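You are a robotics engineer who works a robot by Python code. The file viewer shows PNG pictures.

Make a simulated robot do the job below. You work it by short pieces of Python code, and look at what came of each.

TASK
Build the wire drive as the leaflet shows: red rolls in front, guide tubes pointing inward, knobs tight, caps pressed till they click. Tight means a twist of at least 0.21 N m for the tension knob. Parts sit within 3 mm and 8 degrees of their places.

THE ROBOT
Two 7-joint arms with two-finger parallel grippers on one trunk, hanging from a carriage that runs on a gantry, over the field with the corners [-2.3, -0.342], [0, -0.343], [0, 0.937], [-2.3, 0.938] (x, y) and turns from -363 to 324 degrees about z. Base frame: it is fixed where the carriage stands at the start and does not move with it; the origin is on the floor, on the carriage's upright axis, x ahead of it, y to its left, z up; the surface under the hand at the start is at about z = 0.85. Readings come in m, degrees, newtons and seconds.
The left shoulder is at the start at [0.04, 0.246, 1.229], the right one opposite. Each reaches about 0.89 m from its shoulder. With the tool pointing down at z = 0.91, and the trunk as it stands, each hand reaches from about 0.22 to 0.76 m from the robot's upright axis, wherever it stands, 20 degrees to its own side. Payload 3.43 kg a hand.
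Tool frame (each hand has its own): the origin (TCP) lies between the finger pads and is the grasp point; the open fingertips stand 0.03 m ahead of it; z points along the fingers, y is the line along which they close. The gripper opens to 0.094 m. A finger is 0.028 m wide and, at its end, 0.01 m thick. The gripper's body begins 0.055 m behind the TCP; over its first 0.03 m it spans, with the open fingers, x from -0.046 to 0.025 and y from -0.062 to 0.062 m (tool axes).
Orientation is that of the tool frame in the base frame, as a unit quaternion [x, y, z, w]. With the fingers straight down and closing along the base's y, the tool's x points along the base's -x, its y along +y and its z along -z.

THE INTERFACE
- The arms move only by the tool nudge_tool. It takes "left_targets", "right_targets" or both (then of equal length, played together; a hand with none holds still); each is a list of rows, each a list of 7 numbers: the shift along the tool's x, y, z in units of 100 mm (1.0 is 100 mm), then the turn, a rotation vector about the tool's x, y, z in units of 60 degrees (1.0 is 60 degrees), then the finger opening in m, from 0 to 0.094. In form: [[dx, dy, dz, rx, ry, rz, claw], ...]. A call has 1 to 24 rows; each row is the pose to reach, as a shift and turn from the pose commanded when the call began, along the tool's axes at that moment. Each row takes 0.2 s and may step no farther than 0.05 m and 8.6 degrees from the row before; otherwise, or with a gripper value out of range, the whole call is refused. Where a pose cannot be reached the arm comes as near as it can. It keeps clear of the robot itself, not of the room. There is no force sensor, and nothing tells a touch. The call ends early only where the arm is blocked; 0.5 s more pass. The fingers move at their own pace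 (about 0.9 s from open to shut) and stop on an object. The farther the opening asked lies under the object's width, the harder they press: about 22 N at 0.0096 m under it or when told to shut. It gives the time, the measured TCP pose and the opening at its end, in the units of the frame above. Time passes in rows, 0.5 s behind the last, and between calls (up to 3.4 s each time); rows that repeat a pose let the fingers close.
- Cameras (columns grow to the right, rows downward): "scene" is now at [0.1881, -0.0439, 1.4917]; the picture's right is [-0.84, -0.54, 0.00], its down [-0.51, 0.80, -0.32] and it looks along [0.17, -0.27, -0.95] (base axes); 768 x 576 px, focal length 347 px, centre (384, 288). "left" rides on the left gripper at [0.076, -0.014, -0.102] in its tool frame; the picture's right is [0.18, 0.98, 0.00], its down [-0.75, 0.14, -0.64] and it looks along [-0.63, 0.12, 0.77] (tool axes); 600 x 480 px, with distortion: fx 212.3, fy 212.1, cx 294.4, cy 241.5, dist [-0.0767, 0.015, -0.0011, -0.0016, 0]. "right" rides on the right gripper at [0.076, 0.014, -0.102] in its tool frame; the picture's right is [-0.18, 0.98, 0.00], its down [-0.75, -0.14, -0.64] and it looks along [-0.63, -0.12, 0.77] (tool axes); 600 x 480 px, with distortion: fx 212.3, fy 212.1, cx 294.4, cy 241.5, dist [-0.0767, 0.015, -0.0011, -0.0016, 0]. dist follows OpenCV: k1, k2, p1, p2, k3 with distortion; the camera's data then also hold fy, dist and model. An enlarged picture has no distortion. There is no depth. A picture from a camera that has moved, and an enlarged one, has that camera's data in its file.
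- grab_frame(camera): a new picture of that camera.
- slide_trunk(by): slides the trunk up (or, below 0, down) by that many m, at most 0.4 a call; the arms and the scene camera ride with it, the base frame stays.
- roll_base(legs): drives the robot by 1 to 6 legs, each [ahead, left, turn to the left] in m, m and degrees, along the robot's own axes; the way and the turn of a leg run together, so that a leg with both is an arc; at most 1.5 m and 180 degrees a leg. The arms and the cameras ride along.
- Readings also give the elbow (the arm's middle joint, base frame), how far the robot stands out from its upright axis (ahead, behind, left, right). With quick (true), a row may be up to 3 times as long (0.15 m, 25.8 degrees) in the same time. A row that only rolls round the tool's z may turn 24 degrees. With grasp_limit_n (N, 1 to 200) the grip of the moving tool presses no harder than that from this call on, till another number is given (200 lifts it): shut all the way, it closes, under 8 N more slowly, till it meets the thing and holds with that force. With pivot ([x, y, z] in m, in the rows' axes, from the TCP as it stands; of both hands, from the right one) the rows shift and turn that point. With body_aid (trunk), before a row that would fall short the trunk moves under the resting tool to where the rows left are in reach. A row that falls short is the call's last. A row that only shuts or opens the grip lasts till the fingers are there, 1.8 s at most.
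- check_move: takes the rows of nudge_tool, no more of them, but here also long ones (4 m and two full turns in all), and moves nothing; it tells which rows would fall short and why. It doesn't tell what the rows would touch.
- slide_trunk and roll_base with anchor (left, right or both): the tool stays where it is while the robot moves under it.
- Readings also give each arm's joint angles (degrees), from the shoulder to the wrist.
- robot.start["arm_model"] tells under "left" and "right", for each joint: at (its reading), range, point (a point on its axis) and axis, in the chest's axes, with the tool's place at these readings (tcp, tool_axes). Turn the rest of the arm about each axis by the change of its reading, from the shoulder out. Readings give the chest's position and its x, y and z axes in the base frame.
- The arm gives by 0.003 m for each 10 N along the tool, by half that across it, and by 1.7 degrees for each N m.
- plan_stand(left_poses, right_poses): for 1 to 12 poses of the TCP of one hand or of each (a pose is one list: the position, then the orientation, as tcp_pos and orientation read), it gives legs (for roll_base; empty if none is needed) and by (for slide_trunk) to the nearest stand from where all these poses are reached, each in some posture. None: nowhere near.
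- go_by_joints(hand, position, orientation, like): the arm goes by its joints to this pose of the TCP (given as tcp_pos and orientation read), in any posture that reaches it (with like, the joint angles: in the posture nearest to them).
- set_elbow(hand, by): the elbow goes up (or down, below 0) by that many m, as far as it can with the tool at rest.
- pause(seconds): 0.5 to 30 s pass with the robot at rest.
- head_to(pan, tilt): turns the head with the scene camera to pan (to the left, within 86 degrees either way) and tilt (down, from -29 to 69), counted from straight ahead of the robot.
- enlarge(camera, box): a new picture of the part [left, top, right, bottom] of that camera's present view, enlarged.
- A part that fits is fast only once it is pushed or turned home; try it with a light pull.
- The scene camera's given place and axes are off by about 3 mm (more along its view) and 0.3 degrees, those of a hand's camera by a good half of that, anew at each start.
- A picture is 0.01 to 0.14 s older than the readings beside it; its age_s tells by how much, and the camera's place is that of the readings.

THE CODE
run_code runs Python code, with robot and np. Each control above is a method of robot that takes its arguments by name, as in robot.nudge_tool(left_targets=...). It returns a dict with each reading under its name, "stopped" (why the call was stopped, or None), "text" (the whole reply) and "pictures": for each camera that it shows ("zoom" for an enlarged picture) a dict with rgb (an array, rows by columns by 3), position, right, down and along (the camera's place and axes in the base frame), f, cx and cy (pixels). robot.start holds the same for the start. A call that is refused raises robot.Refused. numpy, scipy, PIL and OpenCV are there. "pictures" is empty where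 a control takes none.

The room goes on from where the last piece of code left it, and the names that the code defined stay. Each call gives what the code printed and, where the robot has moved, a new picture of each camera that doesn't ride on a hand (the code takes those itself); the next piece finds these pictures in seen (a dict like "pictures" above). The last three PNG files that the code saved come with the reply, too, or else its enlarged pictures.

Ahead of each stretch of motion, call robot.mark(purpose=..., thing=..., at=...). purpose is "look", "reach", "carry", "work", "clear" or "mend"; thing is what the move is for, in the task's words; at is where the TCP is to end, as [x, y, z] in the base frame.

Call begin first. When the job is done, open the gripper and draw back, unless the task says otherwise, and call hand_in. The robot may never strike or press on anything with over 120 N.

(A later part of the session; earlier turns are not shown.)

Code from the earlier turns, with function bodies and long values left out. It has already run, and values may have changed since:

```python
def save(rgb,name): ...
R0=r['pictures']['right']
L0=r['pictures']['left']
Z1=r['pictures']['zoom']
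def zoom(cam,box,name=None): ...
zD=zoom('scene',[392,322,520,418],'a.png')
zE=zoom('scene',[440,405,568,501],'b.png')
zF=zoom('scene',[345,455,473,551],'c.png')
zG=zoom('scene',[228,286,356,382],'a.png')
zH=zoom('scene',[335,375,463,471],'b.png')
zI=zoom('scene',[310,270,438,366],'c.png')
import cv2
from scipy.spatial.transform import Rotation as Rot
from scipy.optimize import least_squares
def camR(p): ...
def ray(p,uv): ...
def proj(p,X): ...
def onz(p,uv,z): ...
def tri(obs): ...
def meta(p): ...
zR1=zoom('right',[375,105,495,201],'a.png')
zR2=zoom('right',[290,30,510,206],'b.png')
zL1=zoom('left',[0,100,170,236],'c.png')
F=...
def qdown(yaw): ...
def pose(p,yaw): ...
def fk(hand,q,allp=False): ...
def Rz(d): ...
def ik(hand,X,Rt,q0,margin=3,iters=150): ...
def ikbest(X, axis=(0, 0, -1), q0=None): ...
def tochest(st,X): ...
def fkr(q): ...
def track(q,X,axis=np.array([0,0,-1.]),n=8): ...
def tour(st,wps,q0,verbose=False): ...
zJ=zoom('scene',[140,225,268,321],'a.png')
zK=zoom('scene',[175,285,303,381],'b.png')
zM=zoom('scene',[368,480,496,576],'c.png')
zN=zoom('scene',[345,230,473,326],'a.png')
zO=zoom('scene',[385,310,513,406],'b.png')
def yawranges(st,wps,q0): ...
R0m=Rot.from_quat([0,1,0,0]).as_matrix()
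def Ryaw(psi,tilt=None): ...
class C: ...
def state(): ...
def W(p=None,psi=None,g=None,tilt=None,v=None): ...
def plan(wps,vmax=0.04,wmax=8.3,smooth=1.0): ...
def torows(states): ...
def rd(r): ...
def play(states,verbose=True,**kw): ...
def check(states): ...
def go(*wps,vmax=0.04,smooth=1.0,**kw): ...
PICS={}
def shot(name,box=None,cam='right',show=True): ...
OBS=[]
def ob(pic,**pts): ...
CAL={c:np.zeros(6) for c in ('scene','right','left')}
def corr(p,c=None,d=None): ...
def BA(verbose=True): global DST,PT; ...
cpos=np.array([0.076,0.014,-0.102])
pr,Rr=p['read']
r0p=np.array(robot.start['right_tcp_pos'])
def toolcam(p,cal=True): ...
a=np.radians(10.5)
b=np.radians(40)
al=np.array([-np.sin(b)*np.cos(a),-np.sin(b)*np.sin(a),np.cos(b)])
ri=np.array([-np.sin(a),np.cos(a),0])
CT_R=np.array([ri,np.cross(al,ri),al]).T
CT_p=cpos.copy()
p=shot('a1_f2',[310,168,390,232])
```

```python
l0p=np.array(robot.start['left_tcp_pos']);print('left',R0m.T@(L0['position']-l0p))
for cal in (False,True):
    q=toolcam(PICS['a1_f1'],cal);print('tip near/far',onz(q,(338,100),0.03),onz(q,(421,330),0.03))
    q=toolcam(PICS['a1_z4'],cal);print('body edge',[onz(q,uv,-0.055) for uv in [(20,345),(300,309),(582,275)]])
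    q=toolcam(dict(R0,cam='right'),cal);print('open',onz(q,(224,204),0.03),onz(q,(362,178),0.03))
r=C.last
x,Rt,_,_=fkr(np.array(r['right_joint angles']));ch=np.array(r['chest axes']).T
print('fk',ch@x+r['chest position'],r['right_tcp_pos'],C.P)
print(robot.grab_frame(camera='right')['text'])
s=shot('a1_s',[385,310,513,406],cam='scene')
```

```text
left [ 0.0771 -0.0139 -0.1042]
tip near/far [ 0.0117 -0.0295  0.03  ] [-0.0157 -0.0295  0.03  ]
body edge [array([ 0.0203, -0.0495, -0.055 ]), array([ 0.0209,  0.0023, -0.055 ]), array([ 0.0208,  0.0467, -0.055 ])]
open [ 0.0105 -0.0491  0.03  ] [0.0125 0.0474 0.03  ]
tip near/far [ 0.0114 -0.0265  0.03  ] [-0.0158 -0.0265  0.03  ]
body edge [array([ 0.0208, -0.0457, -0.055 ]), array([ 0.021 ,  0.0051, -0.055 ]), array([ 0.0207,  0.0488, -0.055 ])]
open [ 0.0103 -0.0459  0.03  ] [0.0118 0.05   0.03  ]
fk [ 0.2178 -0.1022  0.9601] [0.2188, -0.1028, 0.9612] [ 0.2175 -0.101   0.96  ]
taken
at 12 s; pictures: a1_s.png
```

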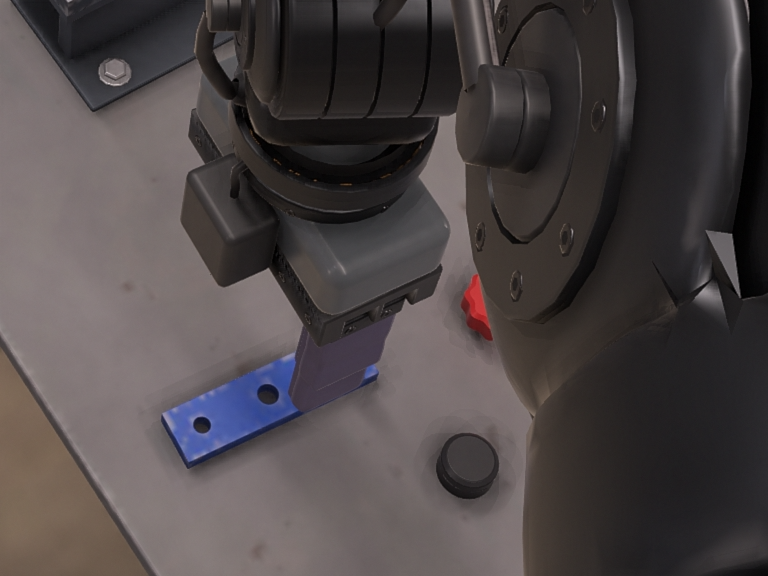

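```python
CT_p=np.array([0.0792,0.0148,-0.1045])
CT_R=CT_R@Rot.from_rotvec(np.radians([0,0,0.2])).as_matrix()
def cmdcam(p):
    s=p['cmd'];R=Ryaw(s[3],s[4:7]);q=dict(p);q['position']=s[:3]+R@CT_p;q['right'],q['down'],q['along']=(R@CT_R).T;return q
def tcam(p): return toolcam(p,False)
q=cmdcam(PICS['a1_z2'])
h1=onz(q,(294,290),0.8595);h2=onz(q,(318,410),0.8595);pin=onz(q,(257,171),0.8925)
print(h1,h2,pin,np.degrees(np.arctan2(*(h2-pin)[1::-1])))
c=[onz(q,uv,0.8595) for uv in [(192,73),(305,48),(283,460),(369,444)]];d=c[2]+c[3]-c[0]-c[1];ang=np.degrees(np.arctan2(d[1],d[0]));print(ang,np.linalg.norm(d)/2)
go(W([h1[0],h1[1],0.93],ang,0.04),W([h1[0],h1[1],0.891]),vmax=0.025)
p=shot('a2_z',[205,110,385,254])
```

```text
[ 0.2163 -0.1056  0.8595] [ 0.2191 -0.0735  0.8595] [ 0.2133 -0.1403  0.8925] 85.03261045584122
84.91987155577631 0.09280995245961372
t 13.4 rows 4 cmd [ 0.2163 -0.1056  0.891 ] 84.9 err mm [ 2.4 -1.1 -0.4] deg [ 0.01  0.16 -0.03] gap 0.0397 q [  8.  96. -91. 123.  -9. -26.  64.] trunk 1.4094
at 13 s; pictures: scene, a2_z.png
```

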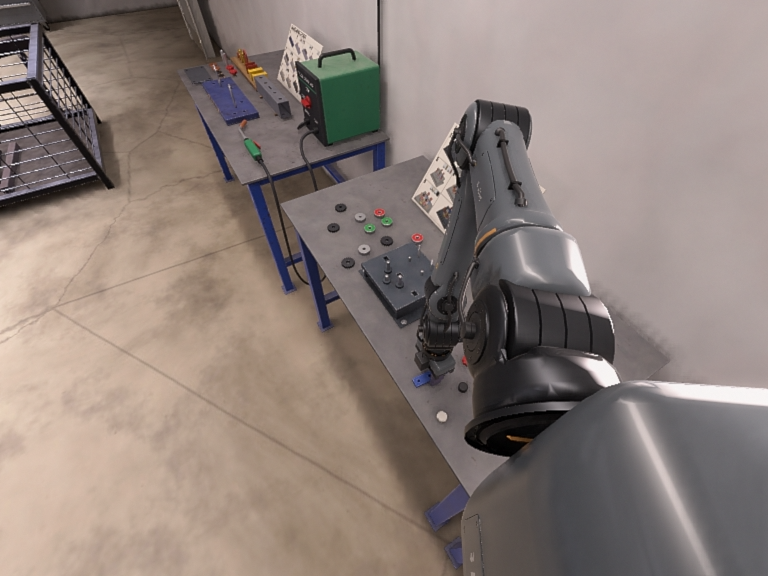

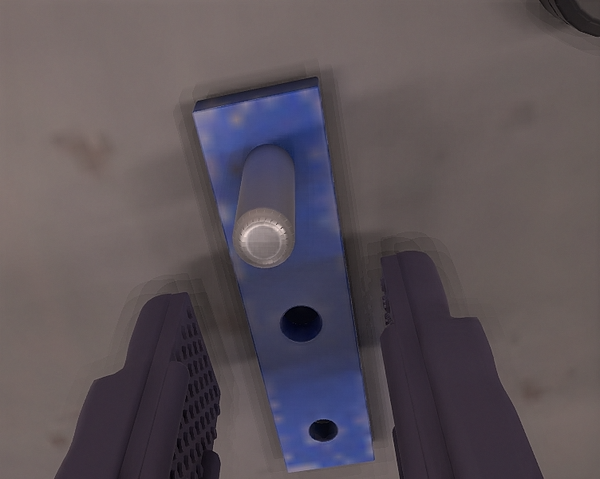

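```python
a=cmdcam(PICS['a1_z2']);b=cmdcam(PICS['a2_z'])
pairs={'Apin':((257,171),(263,243)),'Ah1':((294,290),(301,323)),'Ah2':((318,410),(323,430)),'Ac1':((192,73),(193,113)),'Ac2':((305,48),(318,86)),'Ac3':((283,460),(288,472)),'Ac4':((369,444),(374,460)),'Ab1':((196,67),(197,101)),'Ab2':((306,42),(317,77))}
for k,(u,v) in pairs.items():
    X,e=tri([(a,u),(b,v)]);X2,e2=tri([(PICS['a1_z2'],u),(PICS['a2_z'],v)]);print(k,X,np.round(e[0]*1000,2),X2,np.round(e2[0]*1000,2),onz(a,u,0.8595),onz(b,v,0.8595))
for n in ('a1_z2','a2_z'):
    p=PICS[n];s=p['cmd'];R=Ryaw(s[3]);print(R.T@(p['position']-s[:3]),np.degrees(Rot.from_matrix(camR(p).T@(R@CT_R).T).as_rotvec()),p['read'][1].T@(p['position']-p['read'][0]))
r=C.last
x,Rt,_,_=fkr(np.array(r['right_joint angles']));ch=np.array(r['chest axes']).T
print('fk',ch@x+r['chest position'],r['right_tcp_pos'],C.P,r['chest position'])
```

```text
Apin [ 0.213  -0.1394  0.8894] 0.62 [ 0.217  -0.1376  0.8877] 0.17 [ 0.2168 -0.133   0.8595] [ 0.2175 -0.1268  0.8595]
Ah1 [ 0.2161 -0.1042  0.856 ] 0.62 [ 0.2204 -0.1008  0.8512] 0.23 [ 0.2163 -0.1056  0.8595] [ 0.2149 -0.1061  0.8595]
Ah2 [ 0.2188 -0.0723  0.8573] 0.54 [ 0.2234 -0.0673  0.8515] 0.33 [ 0.2191 -0.0735  0.8595] [ 0.2179 -0.074   0.8595]
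Ac1 [ 0.225  -0.1528  0.8488] 0.52 [ 0.2282 -0.1521  0.852 ] 0.14 [ 0.2239 -0.1544  0.8595] [ 0.2224 -0.1548  0.8595]
Ac2 [ 0.1998 -0.1509  0.8507] 0.83 [ 0.2037 -0.149   0.8464] 0.03 [ 0.2005 -0.1521  0.8595] [ 0.1987 -0.1528  0.8595]
Ac3 [ 0.2321 -0.06    0.8569] 0.63 [ 0.2371 -0.0546  0.851 ] 0.22 [ 0.2322 -0.0616  0.8595] [ 0.2308 -0.0622  0.8595]
Ac4 [ 0.208  -0.0594  0.8587] 0.62 [ 0.2122 -0.0534  0.8521] 0.28 [ 0.2085 -0.0599  0.8595] [ 0.2073 -0.0601  0.8595]
Ab1 [ 0.2253 -0.1525  0.8381] 0.36 [ 0.2284 -0.1519  0.842 ] 0.31 [ 0.2228 -0.1551  0.8595] [ 0.2209 -0.1565  0.8595]
Ab2 [ 0.1997 -0.151   0.8437] 0.67 [ 0.2035 -0.1491  0.8396] 0.2 [ 0.2    -0.153   0.8595] [ 0.1985 -0.1543  0.8595]
[ 0.0775  0.012  -0.1064] [-0.0538  0.0195  0.0184] [ 0.0757  0.0134 -0.1053]
[ 0.0771  0.0103 -0.1035] [-0.18    0.0122 -0.0194] [ 0.0763  0.0131 -0.1039]
fk [ 0.2182 -0.1067  0.8908] [0.2187, -0.1067, 0.8906] [ 0.2163 -0.1056  0.891 ] [-0.1958, 0.0963, 1.4094]
at 13 s; pictures: none, as the robot has not moved
```

```python
p=shot('a2_zb',[205,110,385,254],show=False)
print(meta(p)['position'],PICS['a2_z']['position'],p['age_s'],PICS['a2_z']['age_s'])
def shift(a,b,box):
    x0,y0,x1,y1=box
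    A=cv2.cvtColor(a['rgb'].astype(np.uint8),cv2.COLOR_RGB2GRAY)[y0:y1,x0:x1].astype(np.float32);B=cv2.cvtColor(b['rgb'].astype(np.uint8),cv2.COLOR_RGB2GRAY)[y0:y1,x0:x1].astype(np.float32)
    return cv2.phaseCorrelate(A,B,cv2.createHanningWindow(A.shape[::-1],cv2.CV_32F))
print(shift(p,PICS['a2_z'],(170,60,370,360)),shift(p,PICS['a2_z'],(370,230,560,470)))
print(onz(cmdcam(PICS['a1_z']),(280,328),0.8595),onz(cmdcam(PICS['a1_z2']),(294,290),0.8595))
def plan(wps,vmax=0.04,wmax=8.3,smooth=1.0):
    # the grip value of a waypoint is given in one step, as the stretch toward it begins
    S=[state()];T=[0.]
    for w in wps:
        s=S[-1].copy()
        if w['p'] is not None: s[:3]=w['p']
        if w['psi'] is not None: s[3]=w['psi']
        if w['tilt'] is not None: s[4:7]=w['tilt']
        if w['g'] is not None: s[7]=w['g']
        d=s-S[-1]
        T.append(T[-1]+max(np.linalg.norm(d[:3])/(w['v'] or vmax),np.linalg.norm(d[3:7])/wmax,1e-3));S.append(s)
    S=np.array(S);T=np.array(T)
    n=max(1,int(np.ceil(T[-1]+smooth-0.05)));Tt=max(n-smooth,1e-3)
    T=T*Tt/T[-1]
    out=[]
    for i in range(1,n+1):
        ts=np.linspace(i-smooth,i,9)
        s=[np.interp(ts,T,S[:,k]).mean() for k in range(7)]
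        j=min(len(T)-1,max(1,int(np.searchsorted(T,i-smooth-0.01))))
        out.append(s+[S[j,7]])
    out[-1]=S[-1]
    return np.array(out)
def hold(n=1,g=None,st=None):
    s=(state() if st is None else st[-1]).copy()
    if g is not None: s[7]=g
    return np.array([s]*n)
def cat(*a): return np.vstack(a)
```

```text
[ 0.1992 -0.1815  0.9945] [ 0.1992 -0.1815  0.9945] 0.104 0.104
((0.00537601801454457, 0.025862199046713386), 0.9867527821858724) ((-0.020764022219637468, -0.014171045859455944), 0.8968023935953776)
[ 0.2163 -0.1055  0.8595] [ 0.2163 -0.1056  0.8595]
at 13 s; pictures: 075_zoom.png
```

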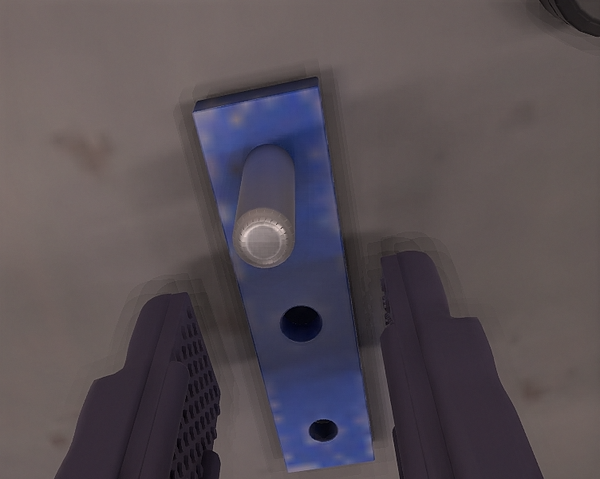

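```python
st=plan([W([0.2149,-0.1061,0.884])],vmax=0.01)
play(cat(st,hold(1,0.0,st)))
p=shot('a3_z',[205,110,385,254])
r=C.last
def fkw(r):
    x,Rt,_,_=fkr(np.array(r['right_joint angles']));ch=np.array(r['chest axes']).T
    return ch@x+r['chest position']
print(fkw(r),p['position']-Ryaw(C.psi)@CT_p)
```

```text
t 15.0 rows 3 cmd [ 0.2149 -0.1061  0.884 ] 84.9 err mm [ 0.7 -1.2  0.7] deg [ 0.01  0.16 -0.03] gap 0.0232 q [  8.  95. -91. 122.  -8. -26.  64.] trunk 1.4093
[ 0.2155 -0.1062  0.8837] [ 0.2163 -0.1036  0.8832]
at 15 s; pictures: scene, a3_z.png
```

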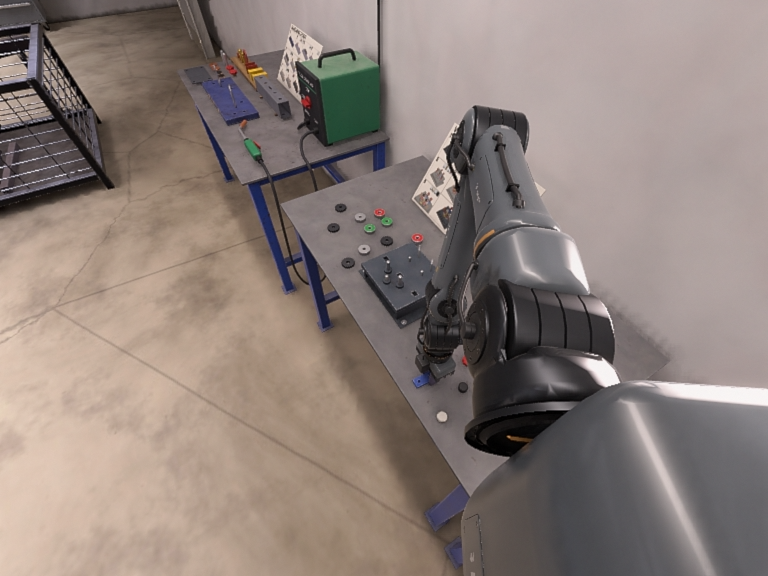

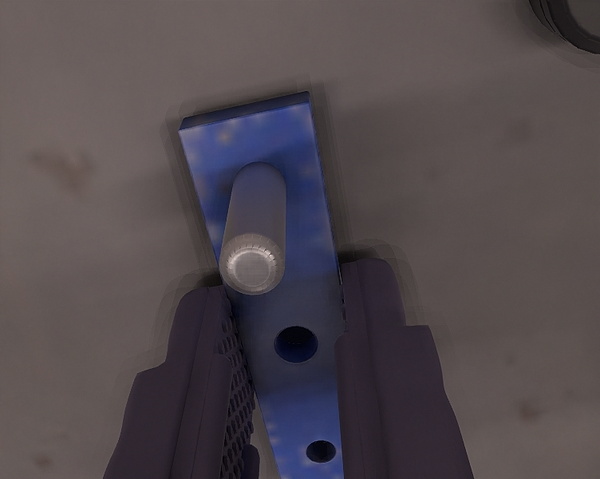

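```python
q=tcam(PICS['a3_z'])
print([onz(q,uv,0.024) for uv in [(296,344),(321,451),(179,131),(310,100)]],onz(q,(251,270),-0.009))
robot.mark(purpose='carry',thing='blue arm',at=[0.532,-0.247,0.946])
st=plan([W([0.2149,-0.1061,0.91],v=0.03),W([0.26,-0.12,0.98],125),W([0.38,-0.18,1.02],195),W([0.532,-0.248,1.012],270)],vmax=0.04,wmax=8.55)
print(len(st),check(st))
play(st)
p=shot('a4_full');p=shot('a4_z',[205,110,385,254])
```

```text
[array([-0.0001,  0.    ,  0.024 ]), array([-0.0322,  0.0004,  0.024 ]), array([ 0.0477, -0.0123,  0.024 ]), array([0.0484, 0.0117, 0.024 ])] [ 0.0345 -0.0005 -0.009 ]
24 right hand would fall short: row 23, 24 (row 23: joint 5, 7 at its end (1 is at the shoulder); short by 0.001 m and 16.0 degrees; another posture of the arm reaches the last pose; with body_aid the robot looks for a place from which the rows are in reach)
t 20.2 rows 24 cmd [ 0.532 -0.248  1.012] 270.0 err mm [-0.6  0.4  1. ] deg [-0.16  0.   -0.16] gap 0.0232 q [ -25.  110.  -62.   75.   -3.   33. -117.] trunk 1.4093
at 20 s; pictures: scene, a4_full.png, a4_z.png
```

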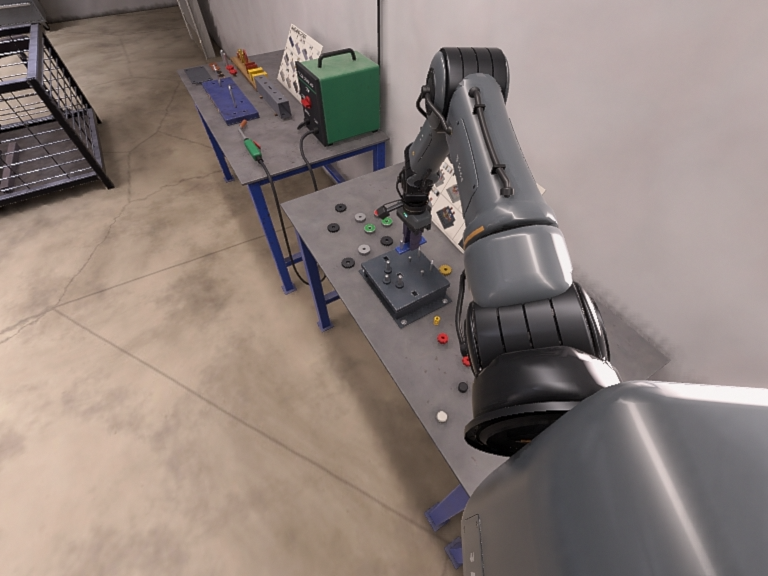

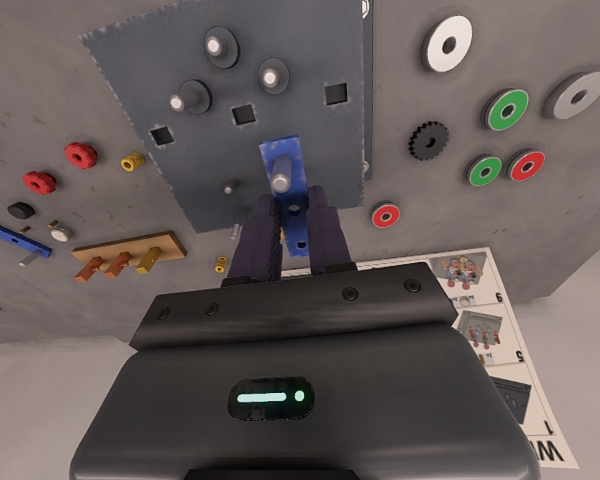

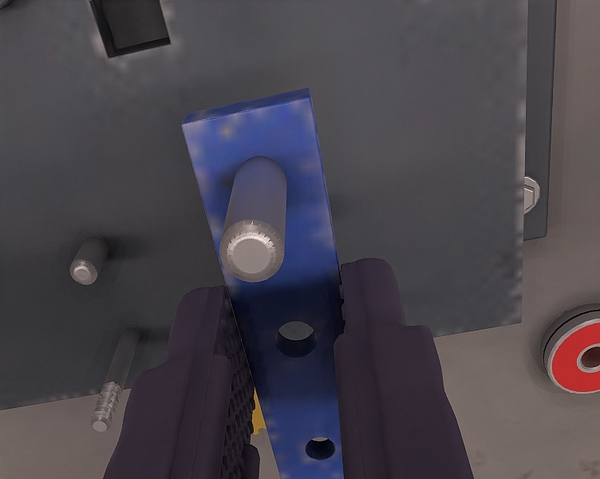

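```python
p=shot('a4_z2',[145,20,305,148]);p=shot('a4_z3',[225,50,375,170]);p=shot('a4_z4',[200,160,320,256])
print(fkw(C.last),p['position']-Ryaw(C.psi)@CT_p)
```

```text
[ 0.5308 -0.2475  1.0115] [ 0.532  -0.2504  1.0118]
at 20 s; pictures: a4_z2.png, a4_z3.png, a4_z4.png
```

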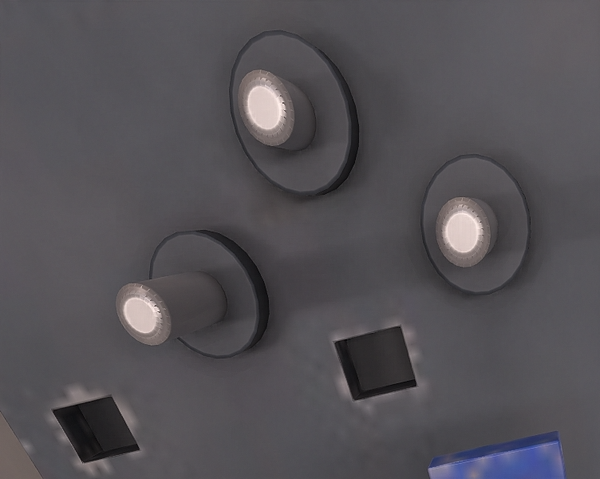

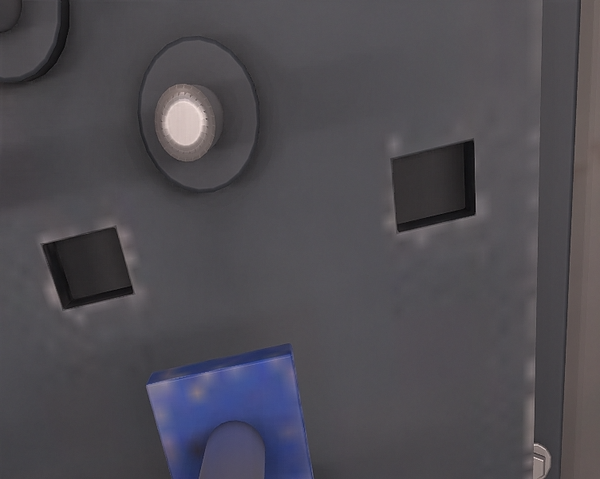

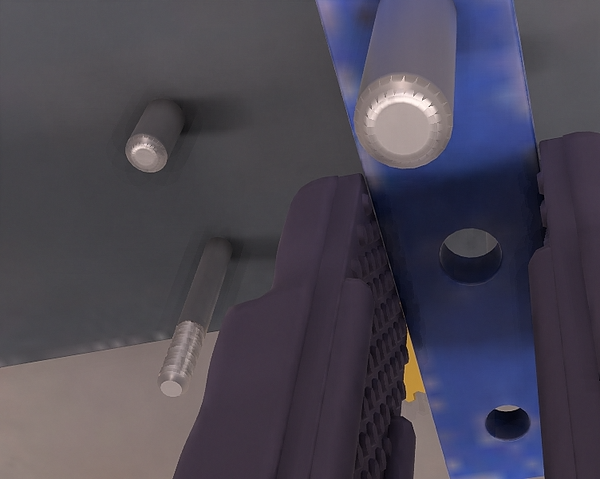

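```python
ob('a4_z2',C3=(333,341),C4=(401,325),C1=(417,386),C2=(353,401),R3=(52,409),R4=(111,395),R1=(140,449),R2=(84,463),mot=(264,106),shR=(141,315),shL=(462,231))
ob('a4_z3',L3=(391,158),L4=(474,139),L1=(476,215),L2=(397,233),C3=(42,244),C4=(116,226),C1=(134,293),C2=(63,310),shL=(183,123))
ob('a4_z4',pivR=(145,157),studR=(171,388))
ob('zG',R1=(535,492),R2=(577,522),R3=(549,558),R4=(506,528));ob('zN',R1=(419,362),R2=(439,385),R3=(418,398),R4=(398,375))
ob('a2_z',**{k:v[1] for k,v in pairs.items() if k[:2]!='Ab'})
BA()
```

```text
scene mm [-0.69 -0.82  1.45] +- [1.31 1.45 1.57] deg [ 0.1   0.19 -0.08] +- [0.1  0.1  0.11]
right mm [ 1.82 -0.83  0.37] +- [0.54 1.   1.21] deg [-0.13 -0.19  0.36] +- [0.11 0.1  0.1 ]
left mm [-0.66  0.56 -0.33] +- [1.41 1.35 1.74] deg [-0.02 -0.08 -0.07] +- [0.14 0.14 0.13]
('left', 'l0') [ 0.07 -0.09  0.08] [-0.01 -0.   -0.  ]
('right', '1') [-0.1  -0.43 -0.96] [-0.04  0.   -0.01]
('right', '2') [-0.4   0.25  1.11] [0.03 0.01 0.01]
('right', '4') [-0.14  0.39 -0.07] [ 0.01  0.   -0.03]
('right', 'r0') [ 0.62 -0.06 -0.1 ] [ 0.   -0.03 -0.01]
('scene', 's0') [-0.09  0.12 -0.02] [0.01 0.01 0.01]
('scene', 's1') [ 0.22 -0.23  0.05] [-0.02 -0.01 -0.02]
('scene', 's2') [-0.12  0.05 -0.01] [-0.    0.01  0.01]
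studL [ 0.5331 -0.2805  0.9639] [0.62 0.55 1.64]
studR [ 0.4693 -0.2809  0.9638] [0.46 0.47 1.56]
pivL [ 0.533  -0.2489  0.9316] [0.6  0.54 1.66]
pivR [ 0.4693 -0.249   0.9316] [0.46 0.46 1.58]
shL [ 0.5334 -0.1717  0.9553] [0.52 0.51 1.59]
shR [ 0.4693 -0.1717  0.9548] [0.48 0.46 1.55]
mot [ 0.5015 -0.1476  0.9394] [0.51 0.5  1.58]
C1 [ 0.51   -0.1994  0.9141] [0.5  0.49 1.61]
C2 [ 0.4928 -0.1994  0.9144] [0.49 0.48 1.61]
C3 [ 0.4928 -0.1862  0.9141] [0.49 0.48 1.61]
C4 [ 0.5101 -0.1862  0.9144] [0.5  0.49 1.61]
L1 [ 0.5876 -0.1994  0.9148] [0.63 0.58 1.7 ]
L2 [ 0.5707 -0.1994  0.9149] [0.6  0.56 1.68]
L3 [ 0.5707 -0.1861  0.9144] [0.6  0.56 1.69]
L4 [ 0.5877 -0.1861  0.9145] [0.63 0.58 1.7 ]
studLb [ 0.5339 -0.2807  0.9139] [0.67 0.57 1.75]
studRb [ 0.4696 -0.2806  0.9137] [0.54 0.5  1.7 ]
gearY [ 0.4838 -0.3571  0.8625] [0.76 0.73 2.  ]
spr2 [ 0.3405 -0.2161  0.8751] [0.44 0.44 1.61]
boltF [ 0.3878 -0.1375  0.8597] [0.55 0.5  1.64]
boltB [ 0.3881 -0.2831  0.8591] [0.54 0.54 1.8 ]
g2 [ 0.6937 -0.2654  0.861 ] [1.62 1.05 2.36]
grey1 [ 0.6937 -0.1768  0.8656] [1.53 0.9  2.26]
red2 [ 0.6479 -0.361   0.8635] [6.38 4.92 8.12]
g1 [ 0.6714 -0.1048  0.8617] [1.39 0.78 2.18]
plateB [ 0.3768 -0.3024  0.8545] [0.53 0.55 1.81]
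spr1 [ 0.375  -0.406   0.8748] [0.61 0.72 2.05]
plateF [ 0.3767 -0.1187  0.8546] [0.61 0.54 1.67]
knob1 [ 0.2842 -0.1944  0.8732] [0.53 0.48 1.83]
knob2 [ 0.1978 -0.2111  0.8741] [0.5  0.68 2.14]
Apin [ 0.2143 -0.1391  0.8928] [0.47 0.51 1.64]
Ah1 [ 0.2176 -0.1044  0.8592] [0.49 0.54 1.64]
Ah2 [ 0.2208 -0.0724  0.8593] [0.51 0.57 1.62]
Ac3 [ 0.2337 -0.0608  0.8594] [0.52 0.57 1.63]
Ac4 [ 0.2103 -0.0585  0.8593] [0.53 0.59 1.62]
Ac2 [ 0.2012 -0.1507  0.8585] [0.47 0.51 1.76]
Ac1 [ 0.2247 -0.1531  0.8593] [0.49 0.49 1.9 ]
g3 [ 0.8471 -0.1376  0.8617] [2.15 1.08 2.55]
g4 [ 0.9316 -0.2084  0.8617] [2.7  1.37 2.79]
grey2 [ 0.8424 -0.2436  0.8662] [2.22 1.28 2.59]
red1 [ 0.8278 -0.3157  0.8656] [2.26 1.48 2.65]
R3 [ 0.4149 -0.1861  0.9138] [0.47 0.45 1.6 ]
R4 [ 0.4315 -0.1863  0.9132] [0.48 0.45 1.6 ]
R1 [ 0.4317 -0.1994  0.9135] [0.48 0.46 1.61]
R2 [ 0.4151 -0.1993  0.914 ] [0.47 0.45 1.6 ]
Z1 rms 0.39 []
a1_z2 rms 0.91 []
a1_z3 rms 1.0 []
a2_z rms 0.41 []
a4_z2 rms 0.55 []
a4_z3 rms 0.58 []
a4_z4 rms 0.3 []
zF rms 0.7 []
zG rms 0.89 []
zH rms 0.24 []
zI rms 0.55 []
zJ rms 0.22 []
zK rms 0.45 []
zL1 rms 0.19 []
zN rms 0.93 []
zO rms 0.78 []
zR1 rms 0.88 []
zR2 rms 0.72 []
at 20 s; pictures: none, as the robot has not moved
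```

```python
CT_R0=np.array([ri,np.cross(al,ri),al]).T
CT_R=CT_R0@Rot.from_rotvec(CAL['right'][3:]).as_matrix();CT_p=np.array([0.0782,0.0148,-0.1040])
q=tcam(PICS['a1_f1']);print('tip near/far',onz(q,(338,100),0.03),onz(q,(421,330),0.03))
q=tcam(PICS['a1_z2']);print(onz(q,(113,422),0.03),onz(q,(450,361),0.03))
B0=np.array([0.5013,-0.1928,0.9141]);BL={'studL':(32,-88,49.7),'studR':(-32,-88,49.7),'pivL':(32,-56.1,17.5),'pivR':(-32,-56.1,17.5),'shL':(32,21.1,41),'shR':(-32,21.1,41),'mot':(0,45.2,25.2),'pinL':(32,-21.1,40.7),'pinR':(-32,-21.1,40.7),'studLb':(32,-88,0),'studRb':(-32,-88,0)}
for n,x in (('C',0),('L',78),('R',-78)):
    BL[n]=(x,0,0)
    for i,(sx,sy) in enumerate([(1,-1),(-1,-1),(-1,1),(1,1)]): BL[n+str(i+1)]=(x+8.5*sx,6.6*sy,0)
BW={k:B0+Rz(0.05)@np.array(v)/1000 for k,v in BL.items()}
print({k:np.round((BW[k]-PT[k])*1000,1).tolist() for k in BW if k in PT})
def posed(p,P,R):
    q=dict(p);q['position']=P+R@CT_p;q['right'],q['down'],q['along']=(R@CT_R).T;return q
def picR(p):
    u,s,vt=np.linalg.svd(camR(p).T);return u@vt@CT_R0.T
def locate(picks,verbose=True):
    # picks: {picture:{name:uv}} -> true tool pose in the base model's frame
    p0=PICS[next(iter(picks))];s=p0['cmd'];Rp=picR(p0);Pp=s[:3]
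    def f(x):
        P=Pp+x[:3]/1000;R=Rot.from_rotvec(x[3:]/1000).as_matrix()@Rp;res=[]
        for pc,d in picks.items():
            q=posed(PICS[pc],P,R);res.append((proj(q,np.array([BW[k] for k in d]))-np.array(list(d.values()))).ravel())
        return np.concatenate(res+[x[:3]/np.array([3,3,1.2]),x[3:]/1.5])
    o=least_squares(f,np.zeros(6),loss='soft_l1',f_scale=2)
    P=Pp+o.x[:3]/1000;R=Rot.from_rotvec(o.x[3:]/1000).as_matrix()@Rp
    if verbose: print('tool-cmd mm',np.round(o.x[:3],2),'rot vs cmd deg',np.round(np.degrees(Rot.from_matrix(R@Ryaw(s[3],s[4:7]).T).as_rotvec()),2),'res px',np.round(np.linalg.norm(o.fun[:-6].reshape(-1,2),axis=1),1))
    return P,R
def fitpart(picks,model,P0,R0_,sp=(3,3,1.5),sr=(3,3,5),verbose=True):
    # pose of a held part in the tool frame
    def f(x):
        P=P0+x[:3]/1000;R=Rot.from_rotvec(np.radians(x[3:])).as_matrix()@R0_;res=[]
        for pc,d in picks.items():
            res.append((proj(tcam(PICS[pc]),P+np.array([model[k] for k in d])@R.T/1000)-np.array(list(d.values()))).ravel())
        return np.concatenate(res+[x[:3]/np.array(sp),x[3:]/np.array(sr)])
    o=least_squares(f,np.zeros(6),loss='soft_l1',f_scale=2)
    P=P0+o.x[:3]/1000;R=Rot.from_rotvec(np.radians(o.x[3:])).as_matrix()@R0_
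    if verbose: print('part in tool',np.round(P*1000,2),'rot',np.round(o.x[3:],2),'res',np.round(np.linalg.norm(o.fun[:-6].reshape(-1,2),axis=1),1))
    return P,R
ARM={'h1':(0,0,0),'h2':(-32,0,0),'pin':(35,0,-33.7),'c1':(48,-11.9,0),'c2':(48,11.9,0),'c3':(-45,-11.9,0),'c4':(-45,11.9,0)}
fitpart({'a2_z':dict(h1=(301,323),h2=(323,430),pin=(263,243),c1=(193,113),c2=(318,86),c3=(288,472),c4=(374,460))},ARM,np.array([0,0,0.031]),np.eye(3))
fitpart({'a3_z':dict(h1=(296,344),h2=(321,451),pin=(251,270),c1=(179,131),c2=(310,100))},ARM,np.array([0,0,0.024]),np.eye(3))
Pa,Ra=fitpart({'a4_z':dict(c1=(182,124),c2=(311,96)),'a4_z4':dict(h1=(471,256),h2=(508,423),pin=(402,128))},ARM,np.array([0,0,0.024]),np.eye(3))
def picks_of(*pcs): return {pc:{k:uv for k,p_,uv in OBS if p_==pc} for pc in pcs}
Pt,Rt=locate(picks_of('a4_z2','a4_z3','a4_z4'))
for k,t in (('h1','pivL'),('h2','studL')): print(k,Pt+Rt@(Pa+Ra@np.array(ARM[k])/1000),BW[t])
```

```text
tip near/far [ 0.0128 -0.0297  0.03  ] [-0.015  -0.0299  0.03  ]
[ 0.0126 -0.0299  0.03  ] [0.0128 0.0283 0.03  ]
{'studL': [0.3, -0.2, -0.1], 'studR': [0.0, 0.1, -0.0], 'pivL': [0.3, 0.0, -0.0], 'pivR': [0.0, 0.1, 0.0], 'shL': [-0.1, 0.0, -0.2], 'shR': [-0.0, 0.0, 0.3], 'mot': [-0.2, 0.0, -0.1], 'studLb': [-0.5, -0.1, 0.2], 'studRb': [-0.2, -0.2, 0.4], 'C1': [-0.1, -0.0, 0.0], 'C2': [0.1, -0.0, -0.3], 'C3': [-0.0, -0.0, -0.0], 'C4': [-0.3, 0.0, -0.3], 'L1': [0.2, 0.0, -0.7], 'L2': [0.1, 0.0, -0.8], 'L3': [0.0, -0.1, -0.3], 'L4': [0.1, 0.0, -0.4], 'R1': [0.1, -0.0, 0.6], 'R2': [-0.3, -0.1, 0.1], 'R3': [-0.1, -0.2, 0.3], 'R4': [0.3, -0.0, 0.9]}
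part in tool [-0.69  0.85 31.72] rot [ 0.03 -0.11  0.37] res [0.4 0.4 0.2 0.9 0.8 0.4 0.4]
part in tool [-1.02 -0.32 23.81] rot [-0.04  0.02 -0.3 ] res [0.4 0.2 0.2 1.5 1.5]
part in tool [-0.87 -0.31 25.43] rot [-0.2  -1.59 -0.01] res [0.7 0.3 0.4 0.1 0. ]
tool-cmd mm [ 1.46 -0.99 -0.34] rot vs cmd deg [-0.07 -0.05 -0.21] res px [1.1 1.3 0.4 1.  0.8 0.6 0.8 0.8 0.4 0.7 1.  1.5 0.2 0.6 1.2 0.2 1.3 0.7 0.8 0.7 1.  1. ]
h1 [ 0.5332 -0.2499  0.9862] [ 0.5333 -0.2489  0.9316]
h2 [ 0.5331 -0.2819  0.9872] [ 0.5334 -0.2808  0.9638]
at 20 s; pictures: none, as the robot has not moved
```

```python
go(W(C.P+[0.0002,0.001,-0.0125],270.2),vmax=0.005)
p=shot('a5_z2',[145,5,385,165]);p=shot('a5_z4',[190,160,320,264])
print(fkw(C.last)-C.P)
```

```text
t 21.3 rows 4 cmd [ 0.5322 -0.247   0.9995] 270.2 err mm [ 0.7 -0.2  0.8] deg [-0.16 -0.    0.12] gap 0.0232 q [ -27.  108.  -59.   74.   -4.   33. -118.] trunk 1.4093
[ 0.0005  0.0005 -0.0007]
at 21 s; pictures: scene, a5_z2.png, a5_z4.png
```

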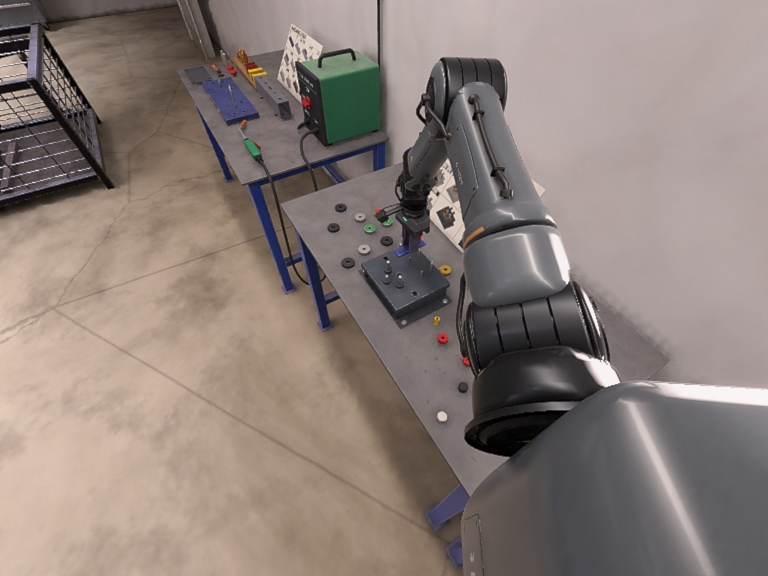

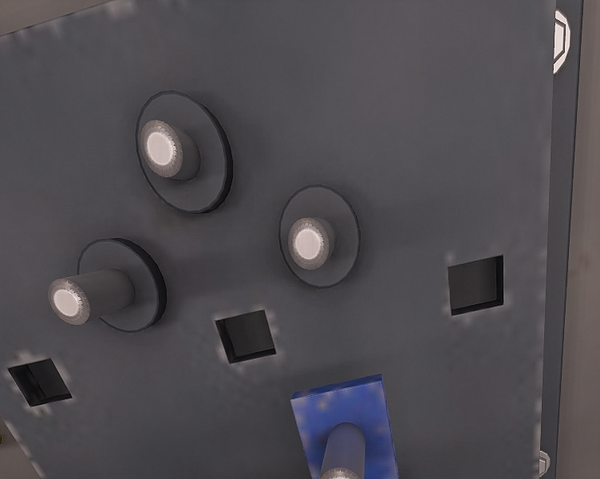

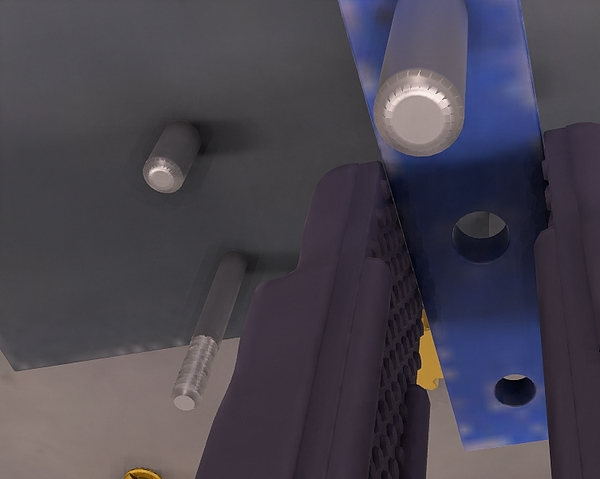

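```python
from scipy.ndimage import map_coordinates,gaussian_filter
def gray(p,ch=None):
    key='_g'+str(ch)
    if key not in p:
        im=p['rgb'].astype(float)
        p[key]=gaussian_filter(im.mean(2) if ch is None else im@np.array(ch,float),0.8)
    return p[key]
def circ(c,r,n=32,a0=0,a1=360):
    a=np.radians(np.linspace(a0,a1,n,endpoint=(a1-a0)%360!=0));N=np.c_[np.cos(a),np.sin(a),0*a]
    return np.array(c)+r*N,N
def rect(c,hx,hy,n=8,yaw=0.05):
    X=[];N=[]
    for t in np.linspace(-.8,.8,n):
        X+=[(hx,t*hy,0),(-hx,t*hy,0),(t*hx,hy,0),(t*hx,-hy,0)];N+=[(1,0,0),(-1,0,0),(0,1,0),(0,-1,0)]
    return np.array(c)+np.array(X)@Rz(yaw).T,np.array(N)@Rz(yaw).T
def findedges(q,X,N,pol,w,ch=None,thr=1.5):
    # N: outward normal in the plane; pol +1 brighter outside, -1 brighter inside, 0 either
    g=gray(q['_src'],ch);u=proj(q,X);Tn=np.cross([0,0,1.],N) if '_ax' not in q else np.cross(q['_ax'],N)
    t=proj(q,X+1e-4*Tn)-u;t/=np.linalg.norm(t,axis=1)[:,None];n=np.c_[t[:,1],-t[:,0]]
    n*=np.sign(((proj(q,X+1e-4*N)-u)*n).sum(1))[:,None]
    s=np.arange(-w-1,w+1.01,0.5);pts=u[:,None]+s[None,:,None]*n[:,None]
    prof=sum(map_coordinates(g,[pts[...,1]+k*t[:,1:2]-0.0,pts[...,0]+k*t[:,0:1]-0.0],order=1,mode='nearest') for k in (-1,0,1))/3
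    d=(prof[:,2:]-prof[:,:-2]);s=s[1:-1];d=np.abs(d) if pol==0 else d*pol
    sc=d*np.exp(-0.5*(s/(1.2*w))**2);i=np.clip(sc.argmax(1),1,len(s)-2);k=np.arange(len(i))
    a,b,c=d[k,i-1],d[k,i],d[k,i+1];off=np.clip(0.5*(a-c)/np.minimum(a-2*b+c,-1e-6),-1,1)*0.5
    H,Wd=g.shape;ok=(b>thr)&(u[:,0]>w+2)&(u[:,0]<Wd-w-3)&(u[:,1]>w+2)&(u[:,1]<H-w-3)
    return u+(s[i]+off)[:,None]*n,n,ok
def withsrc(q,p): q['_src']=p;return q
TOPR={'shL':.0031,'shR':.0031,'mot':.0031,'pinL':.0031,'pinR':.0031,'pivL':.002,'pivR':.002,'studL':.0019,'studR':.0019}
def basefeat(k):
    if k in 'CLR': return rect(BW[k],.0085,.0066)+(1,)
    return circ(BW[k],TOPR[k],20)+(-1,)
def draw(p,items,name):
    im=np.ascontiguousarray(p['rgb'].astype(np.uint8)).copy()
    for uv,col in items:
        for x,y in np.atleast_2d(uv):
            if abs(x)<5000 and abs(y)<5000: cv2.circle(im,(int(round(x*16)),int(round(y*16))),14,col,-1,cv2.LINE_AA,4)
    save(im,name+'.png')
TOFF=np.array([0.001,-0.001,-0.0003])
def autolocate(feats,init=None,show=True,ws=(12,6,3,2)):
    p0=PICS[next(iter(feats))];s=p0['cmd'];Rp=picR(p0);Pp=s[:3];x=np.zeros(6);x[:3]=(TOFF if init is None else init)*1000
    def ps(x): return Pp+x[:3]/1000,Rot.from_rotvec(x[3:]/1000).as_matrix()@Rp
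    for w in ws:
        M=[]
        for pc,ks in feats.items():
            q=withsrc(posed(PICS[pc],*ps(x)),PICS[pc])
            for k in ks:
                X,N,pol=basefeat(k) if isinstance(k,str) else k
                if w>6 and pol<0 and any(isinstance(kk,str) and kk in 'CLR' for kk in ks): continue
                e,n,ok=findedges(q,X,N,pol,w);M.append((pc,X[ok],e[ok],n[ok],k))
        def f(x): return np.concatenate([((proj(posed(PICS[pc],*ps(x)),X)-e)*n).sum(1)*0.5 for pc,X,e,n,k in M if len(X)]+[x[:3]/np.array([3,3,1.2]),x[3:]/1.5])
        o=least_squares(f,x,loss='cauchy',f_scale=max(0.5,w/5));x=o.x
    P,R=ps(x)
    print('tool-cmd mm',np.round(x[:3],2),'rot vs cmd',np.round(np.degrees(Rot.from_matrix(R@Ryaw(s[3],s[4:7]).T).as_rotvec()),2),'n',len(o.fun)-6,'med px',round(float(np.median(np.abs(o.fun[:-6]))*2),2))
    if show:
        for pc,ks in feats.items():
            q=posed(PICS[pc],P,R);draw(PICS[pc],[(proj(q,(basefeat(k) if isinstance(k,str) else k)[0]),(0,255,0)) for k in ks],'o_'+pc)
    return P,R
autolocate({'a4_z2':['C','R','mot','shL','shR'],'a4_z3':['L','C'],'a4_z4':['pivR','studR']},show=False)
Pt,Rt=autolocate({'a5_z2':['C','L','R','mot','shL','shR'],'a5_z4':['pivR','studR']})
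Pa,Ra=fitpart({'a5_z2':dict(c1=(290,401),c2=(382,380)),'a5_z4':dict(h1=(481,238),h2=(515,391),pin=(418,120),c3=(466,450))},ARM,np.array([0,0,0.025]),np.eye(3))
for k,t in (('h1','pivL'),('h2','studL')): print(k,Pt+Rt@(Pa+Ra@np.array(ARM[k])/1000),BW[t])
```

```text
tool-cmd mm [ 1.49 -1.05 -0.36] rot vs cmd [-0.07 -0.08 -0.22] n 228 med px 0.45
tool-cmd mm [ 2.87 -0.64 -0.18] rot vs cmd [-0.03  0.07  0.1 ] n 196 med px 0.5
part in tool [-1.29 -0.42 26.06] rot [-0.02 -1.6  -0.18] res [0.8 0.7 0.6 1.1 0.3 1.4]
h1 [ 0.5346 -0.2489  0.9733] [ 0.5333 -0.2489  0.9316]
h2 [ 0.5349 -0.2809  0.9742] [ 0.5334 -0.2808  0.9638]
at 21 s; pictures: o_a5_z2.png, o_a5_z4.png
```

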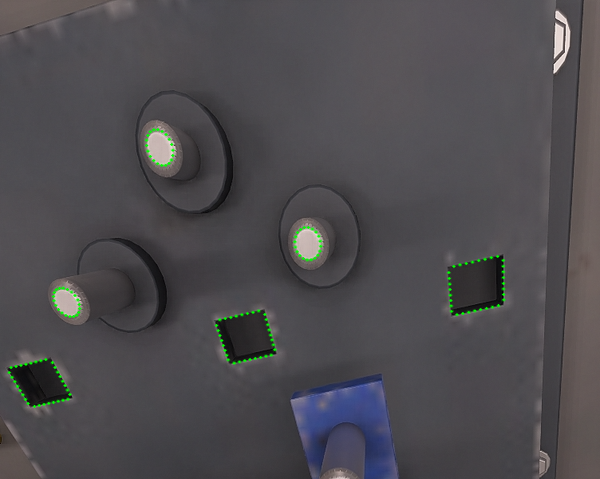

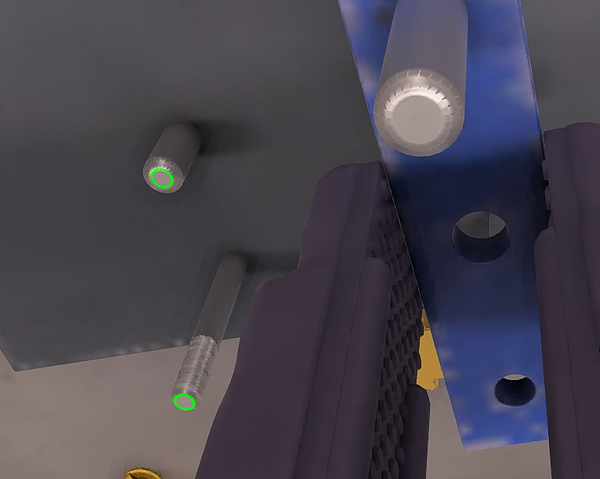

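```python
P=C.P.copy()
go(W(P+[-0.0014,0,-0.001],270.1,v=0.002),W(P+[-0.0014,0,-0.011]),vmax=0.004)
p=shot('a6_z2',[135,0,395,165],show=False);p=shot('a6_z4',[190,160,320,264])
print(fkw(C.last)-C.P)
Pt,Rt=autolocate({'a6_z2':['C','L','R','mot','shL','shR'],'a6_z4':['pivR','studR']},init=np.array([.0025,-.0007,0]),show=False)
for k,t in (('h1','pivL'),('h2','studL')): print(k,Pt+Rt@(Pa+Ra@np.array(ARM[k])/1000),BW[t])
```

```text
t 22.5 rows 5 cmd [ 0.5308 -0.247   0.9885] 270.1 err mm [-1.  -0.1 -0.2] deg [-0.16 -0.    0.22] gap 0.0232 q [ -28.  107.  -57.   73.   -5.   32. -119.] trunk 1.4093
[-0.0004 -0.0003 -0.0001]
tool-cmd mm [ 2.07 -0.97  0.21] rot vs cmd [-0.04  0.06  0.2 ] n 196 med px 0.49
h1 [ 0.5324 -0.2493  0.9627] [ 0.5333 -0.2489  0.9316]
h2 [ 0.5327 -0.2813  0.9636] [ 0.5334 -0.2808  0.9638]
at 23 s; pictures: scene, a6_z4.png
```

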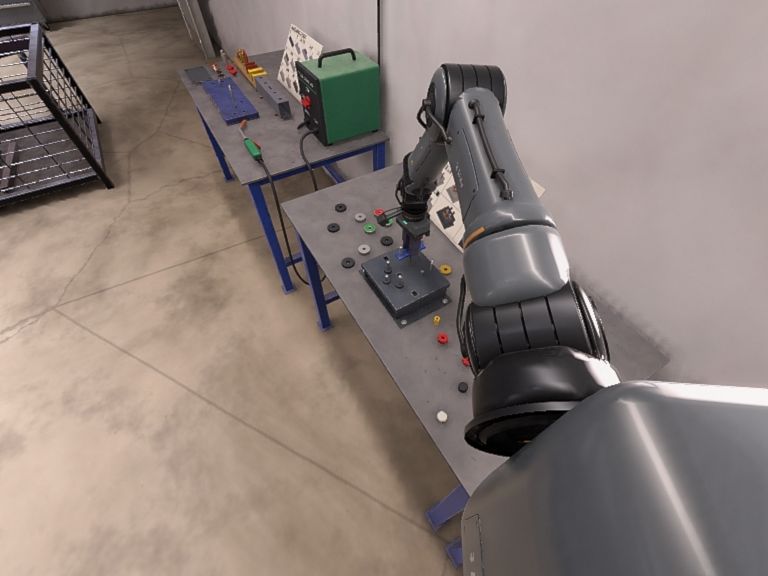

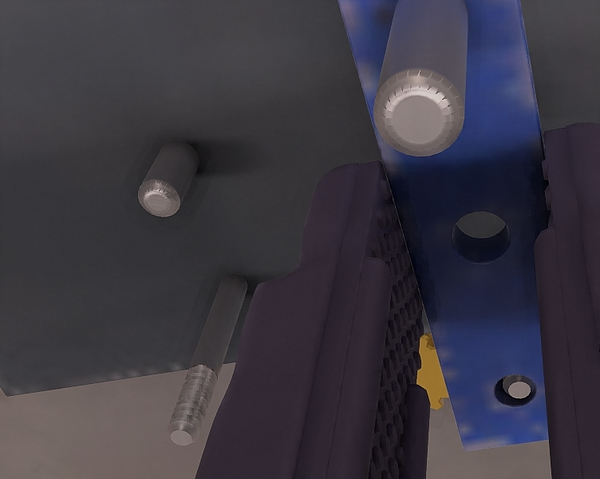

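```python
P=C.P.copy()
go(W(P+[0.0006,0.0004,-0.02],270.0,v=0.008),W(P+[0.0006,0.0004,-0.0408]),vmax=0.005)
p=shot('a7_z',[190,110,390,270])
print(fkw(C.last)-C.P)
```

```text
t 24.4 rows 8 cmd [ 0.5314 -0.2466  0.9477] 270.0 err mm [ 0.1 -0.5  2. ] deg [-0.16  0.    0.32] gap 0.0232 q [ -33.  100.  -46.   67.  -12.   31. -124.] trunk 1.4093
[0.     0.0003 0.001 ]
at 24 s; pictures: scene, a7_z.png
```

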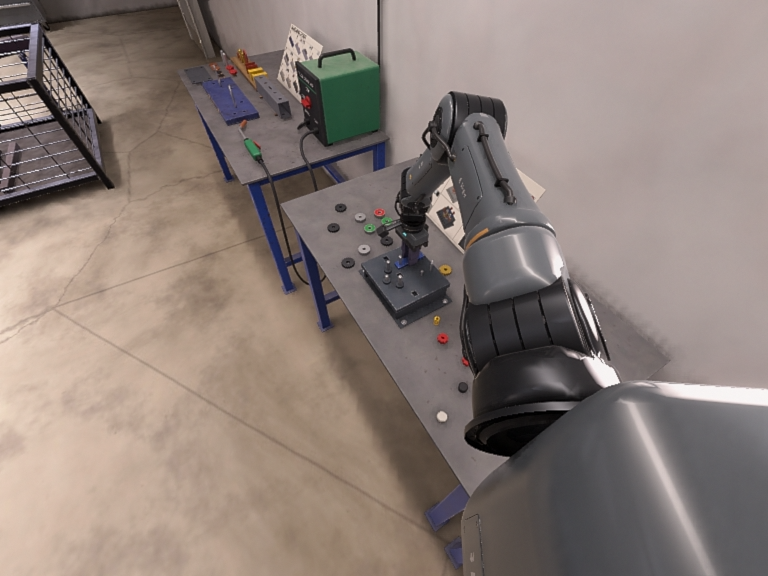

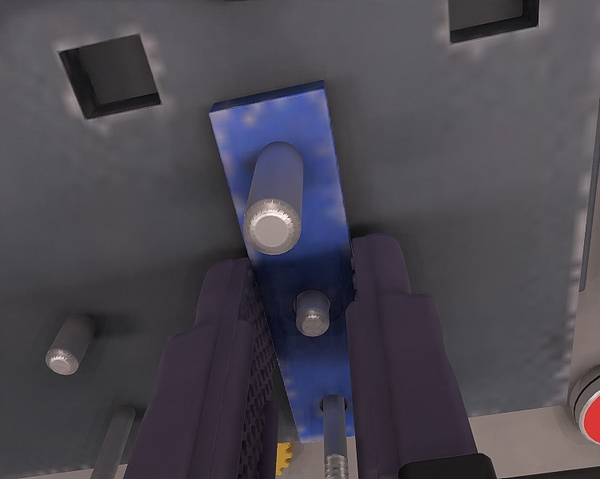

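```python
def wcam(n):
    p=PICS[n];return corr(p,None,DST.get((p['cam'],str(p['stop']))))
q=wcam('zE');Bh1=onz(q,(568,323),0.8592);Bh2=onz(q,(596,452),0.8592);Bp=onz(q,(579,166),0.8929);print(Bh1,Bh2,Bp,np.degrees(np.arctan2(*(Bh2-Bp)[1::-1])))
for k,n,uv in [('capK1','zF',(581,220)),('capK2','zE',(262,308)),('capW1','zE',(253,106)),('capW2','zM',(387,508)),('peg2','zE',(413,280))]: print(k,onz(wcam(n),uv,0.866))
P=C.P.copy()
s1=hold(1,0.04)
C.g=0.04
s2=plan([W(P+[0,0,0.055],v=0.03),W([0.40,-0.25,1.03],235),W([0.12,-0.28,0.99],150),W([Bh1[0]-0.001,Bh1[1],0.945],123.6)],vmax=0.045,wmax=8.5)
print(len(s2),check(s2))
```

```text
[ 0.0383 -0.2874  0.8592] [ 0.0211 -0.2601  0.8592] [ 0.0575 -0.3163  0.8929] 122.92389435626706
capK1 [ 0.1493 -0.1571  0.866 ]
capK2 [ 0.1138 -0.2417  0.866 ]
capW1 [ 0.1382 -0.2911  0.866 ]
capW2 [ 0.1182 -0.0679  0.866 ]
peg2 [ 0.0807 -0.2718  0.866 ]
21 every row is in reach
at 24 s; pictures: scene
```

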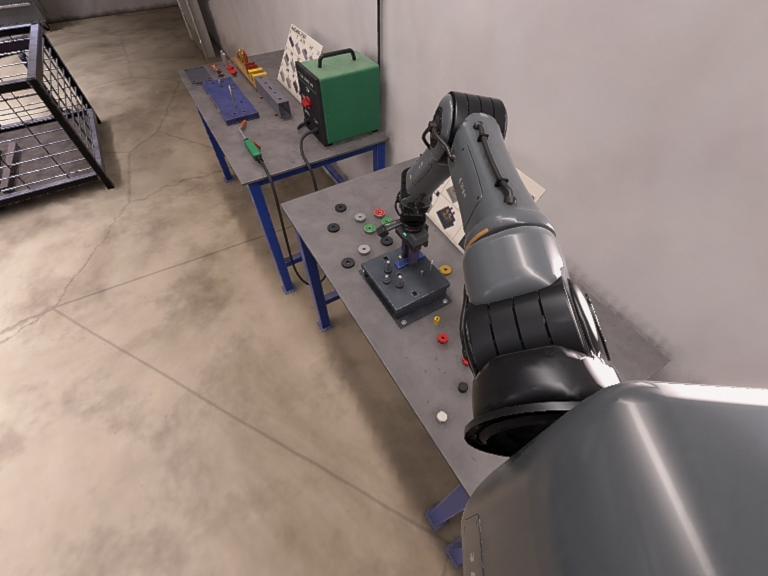

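```python
robot.mark(purpose='clear',thing='blue arm',at=(P+[0,0,0.055]).tolist())
play(cat(s1,plan([W(P+[0,0,0.055],v=0.03)])))
robot.mark(purpose='reach',thing='second blue arm',at=[0.0375,-0.2872,0.884])
s2=plan([W([0.40,-0.25,1.03],235),W([0.12,-0.28,0.99],150),W([0.0372,-0.2872,0.935],123),W([0.0372,-0.2872,0.897],v=0.02)],vmax=0.045,wmax=8.5)
t=check(s2);print(len(s2),t)
if t.startswith('every'):
    play(s2)
    p=shot('b1_z',[205,100,385,244]);print(fkw(C.last)-C.P)
```

```text
t 26.2 rows 4 cmd [ 0.5314 -0.2466  1.0027] 270.0 err mm [0.4 0.2 1.3] deg [ 0.    0.   -0.08] gap 0.0402 q [ -26.  109.  -60.   75.   -3.   33. -117.] trunk 1.4093
21 every row is in reach
t 30.8 rows 21 cmd [ 0.0372 -0.2872  0.897 ] 123.0 err mm [0.9 1.2 0.2] deg [0.21 0.15 0.03] gap 0.0402 q [ -16.   79. -121.  114.   53.  -26.   -0.] trunk 1.4098
[0.0011 0.0023 0.0009]
at 31 s; pictures: scene, b1_z.png
```

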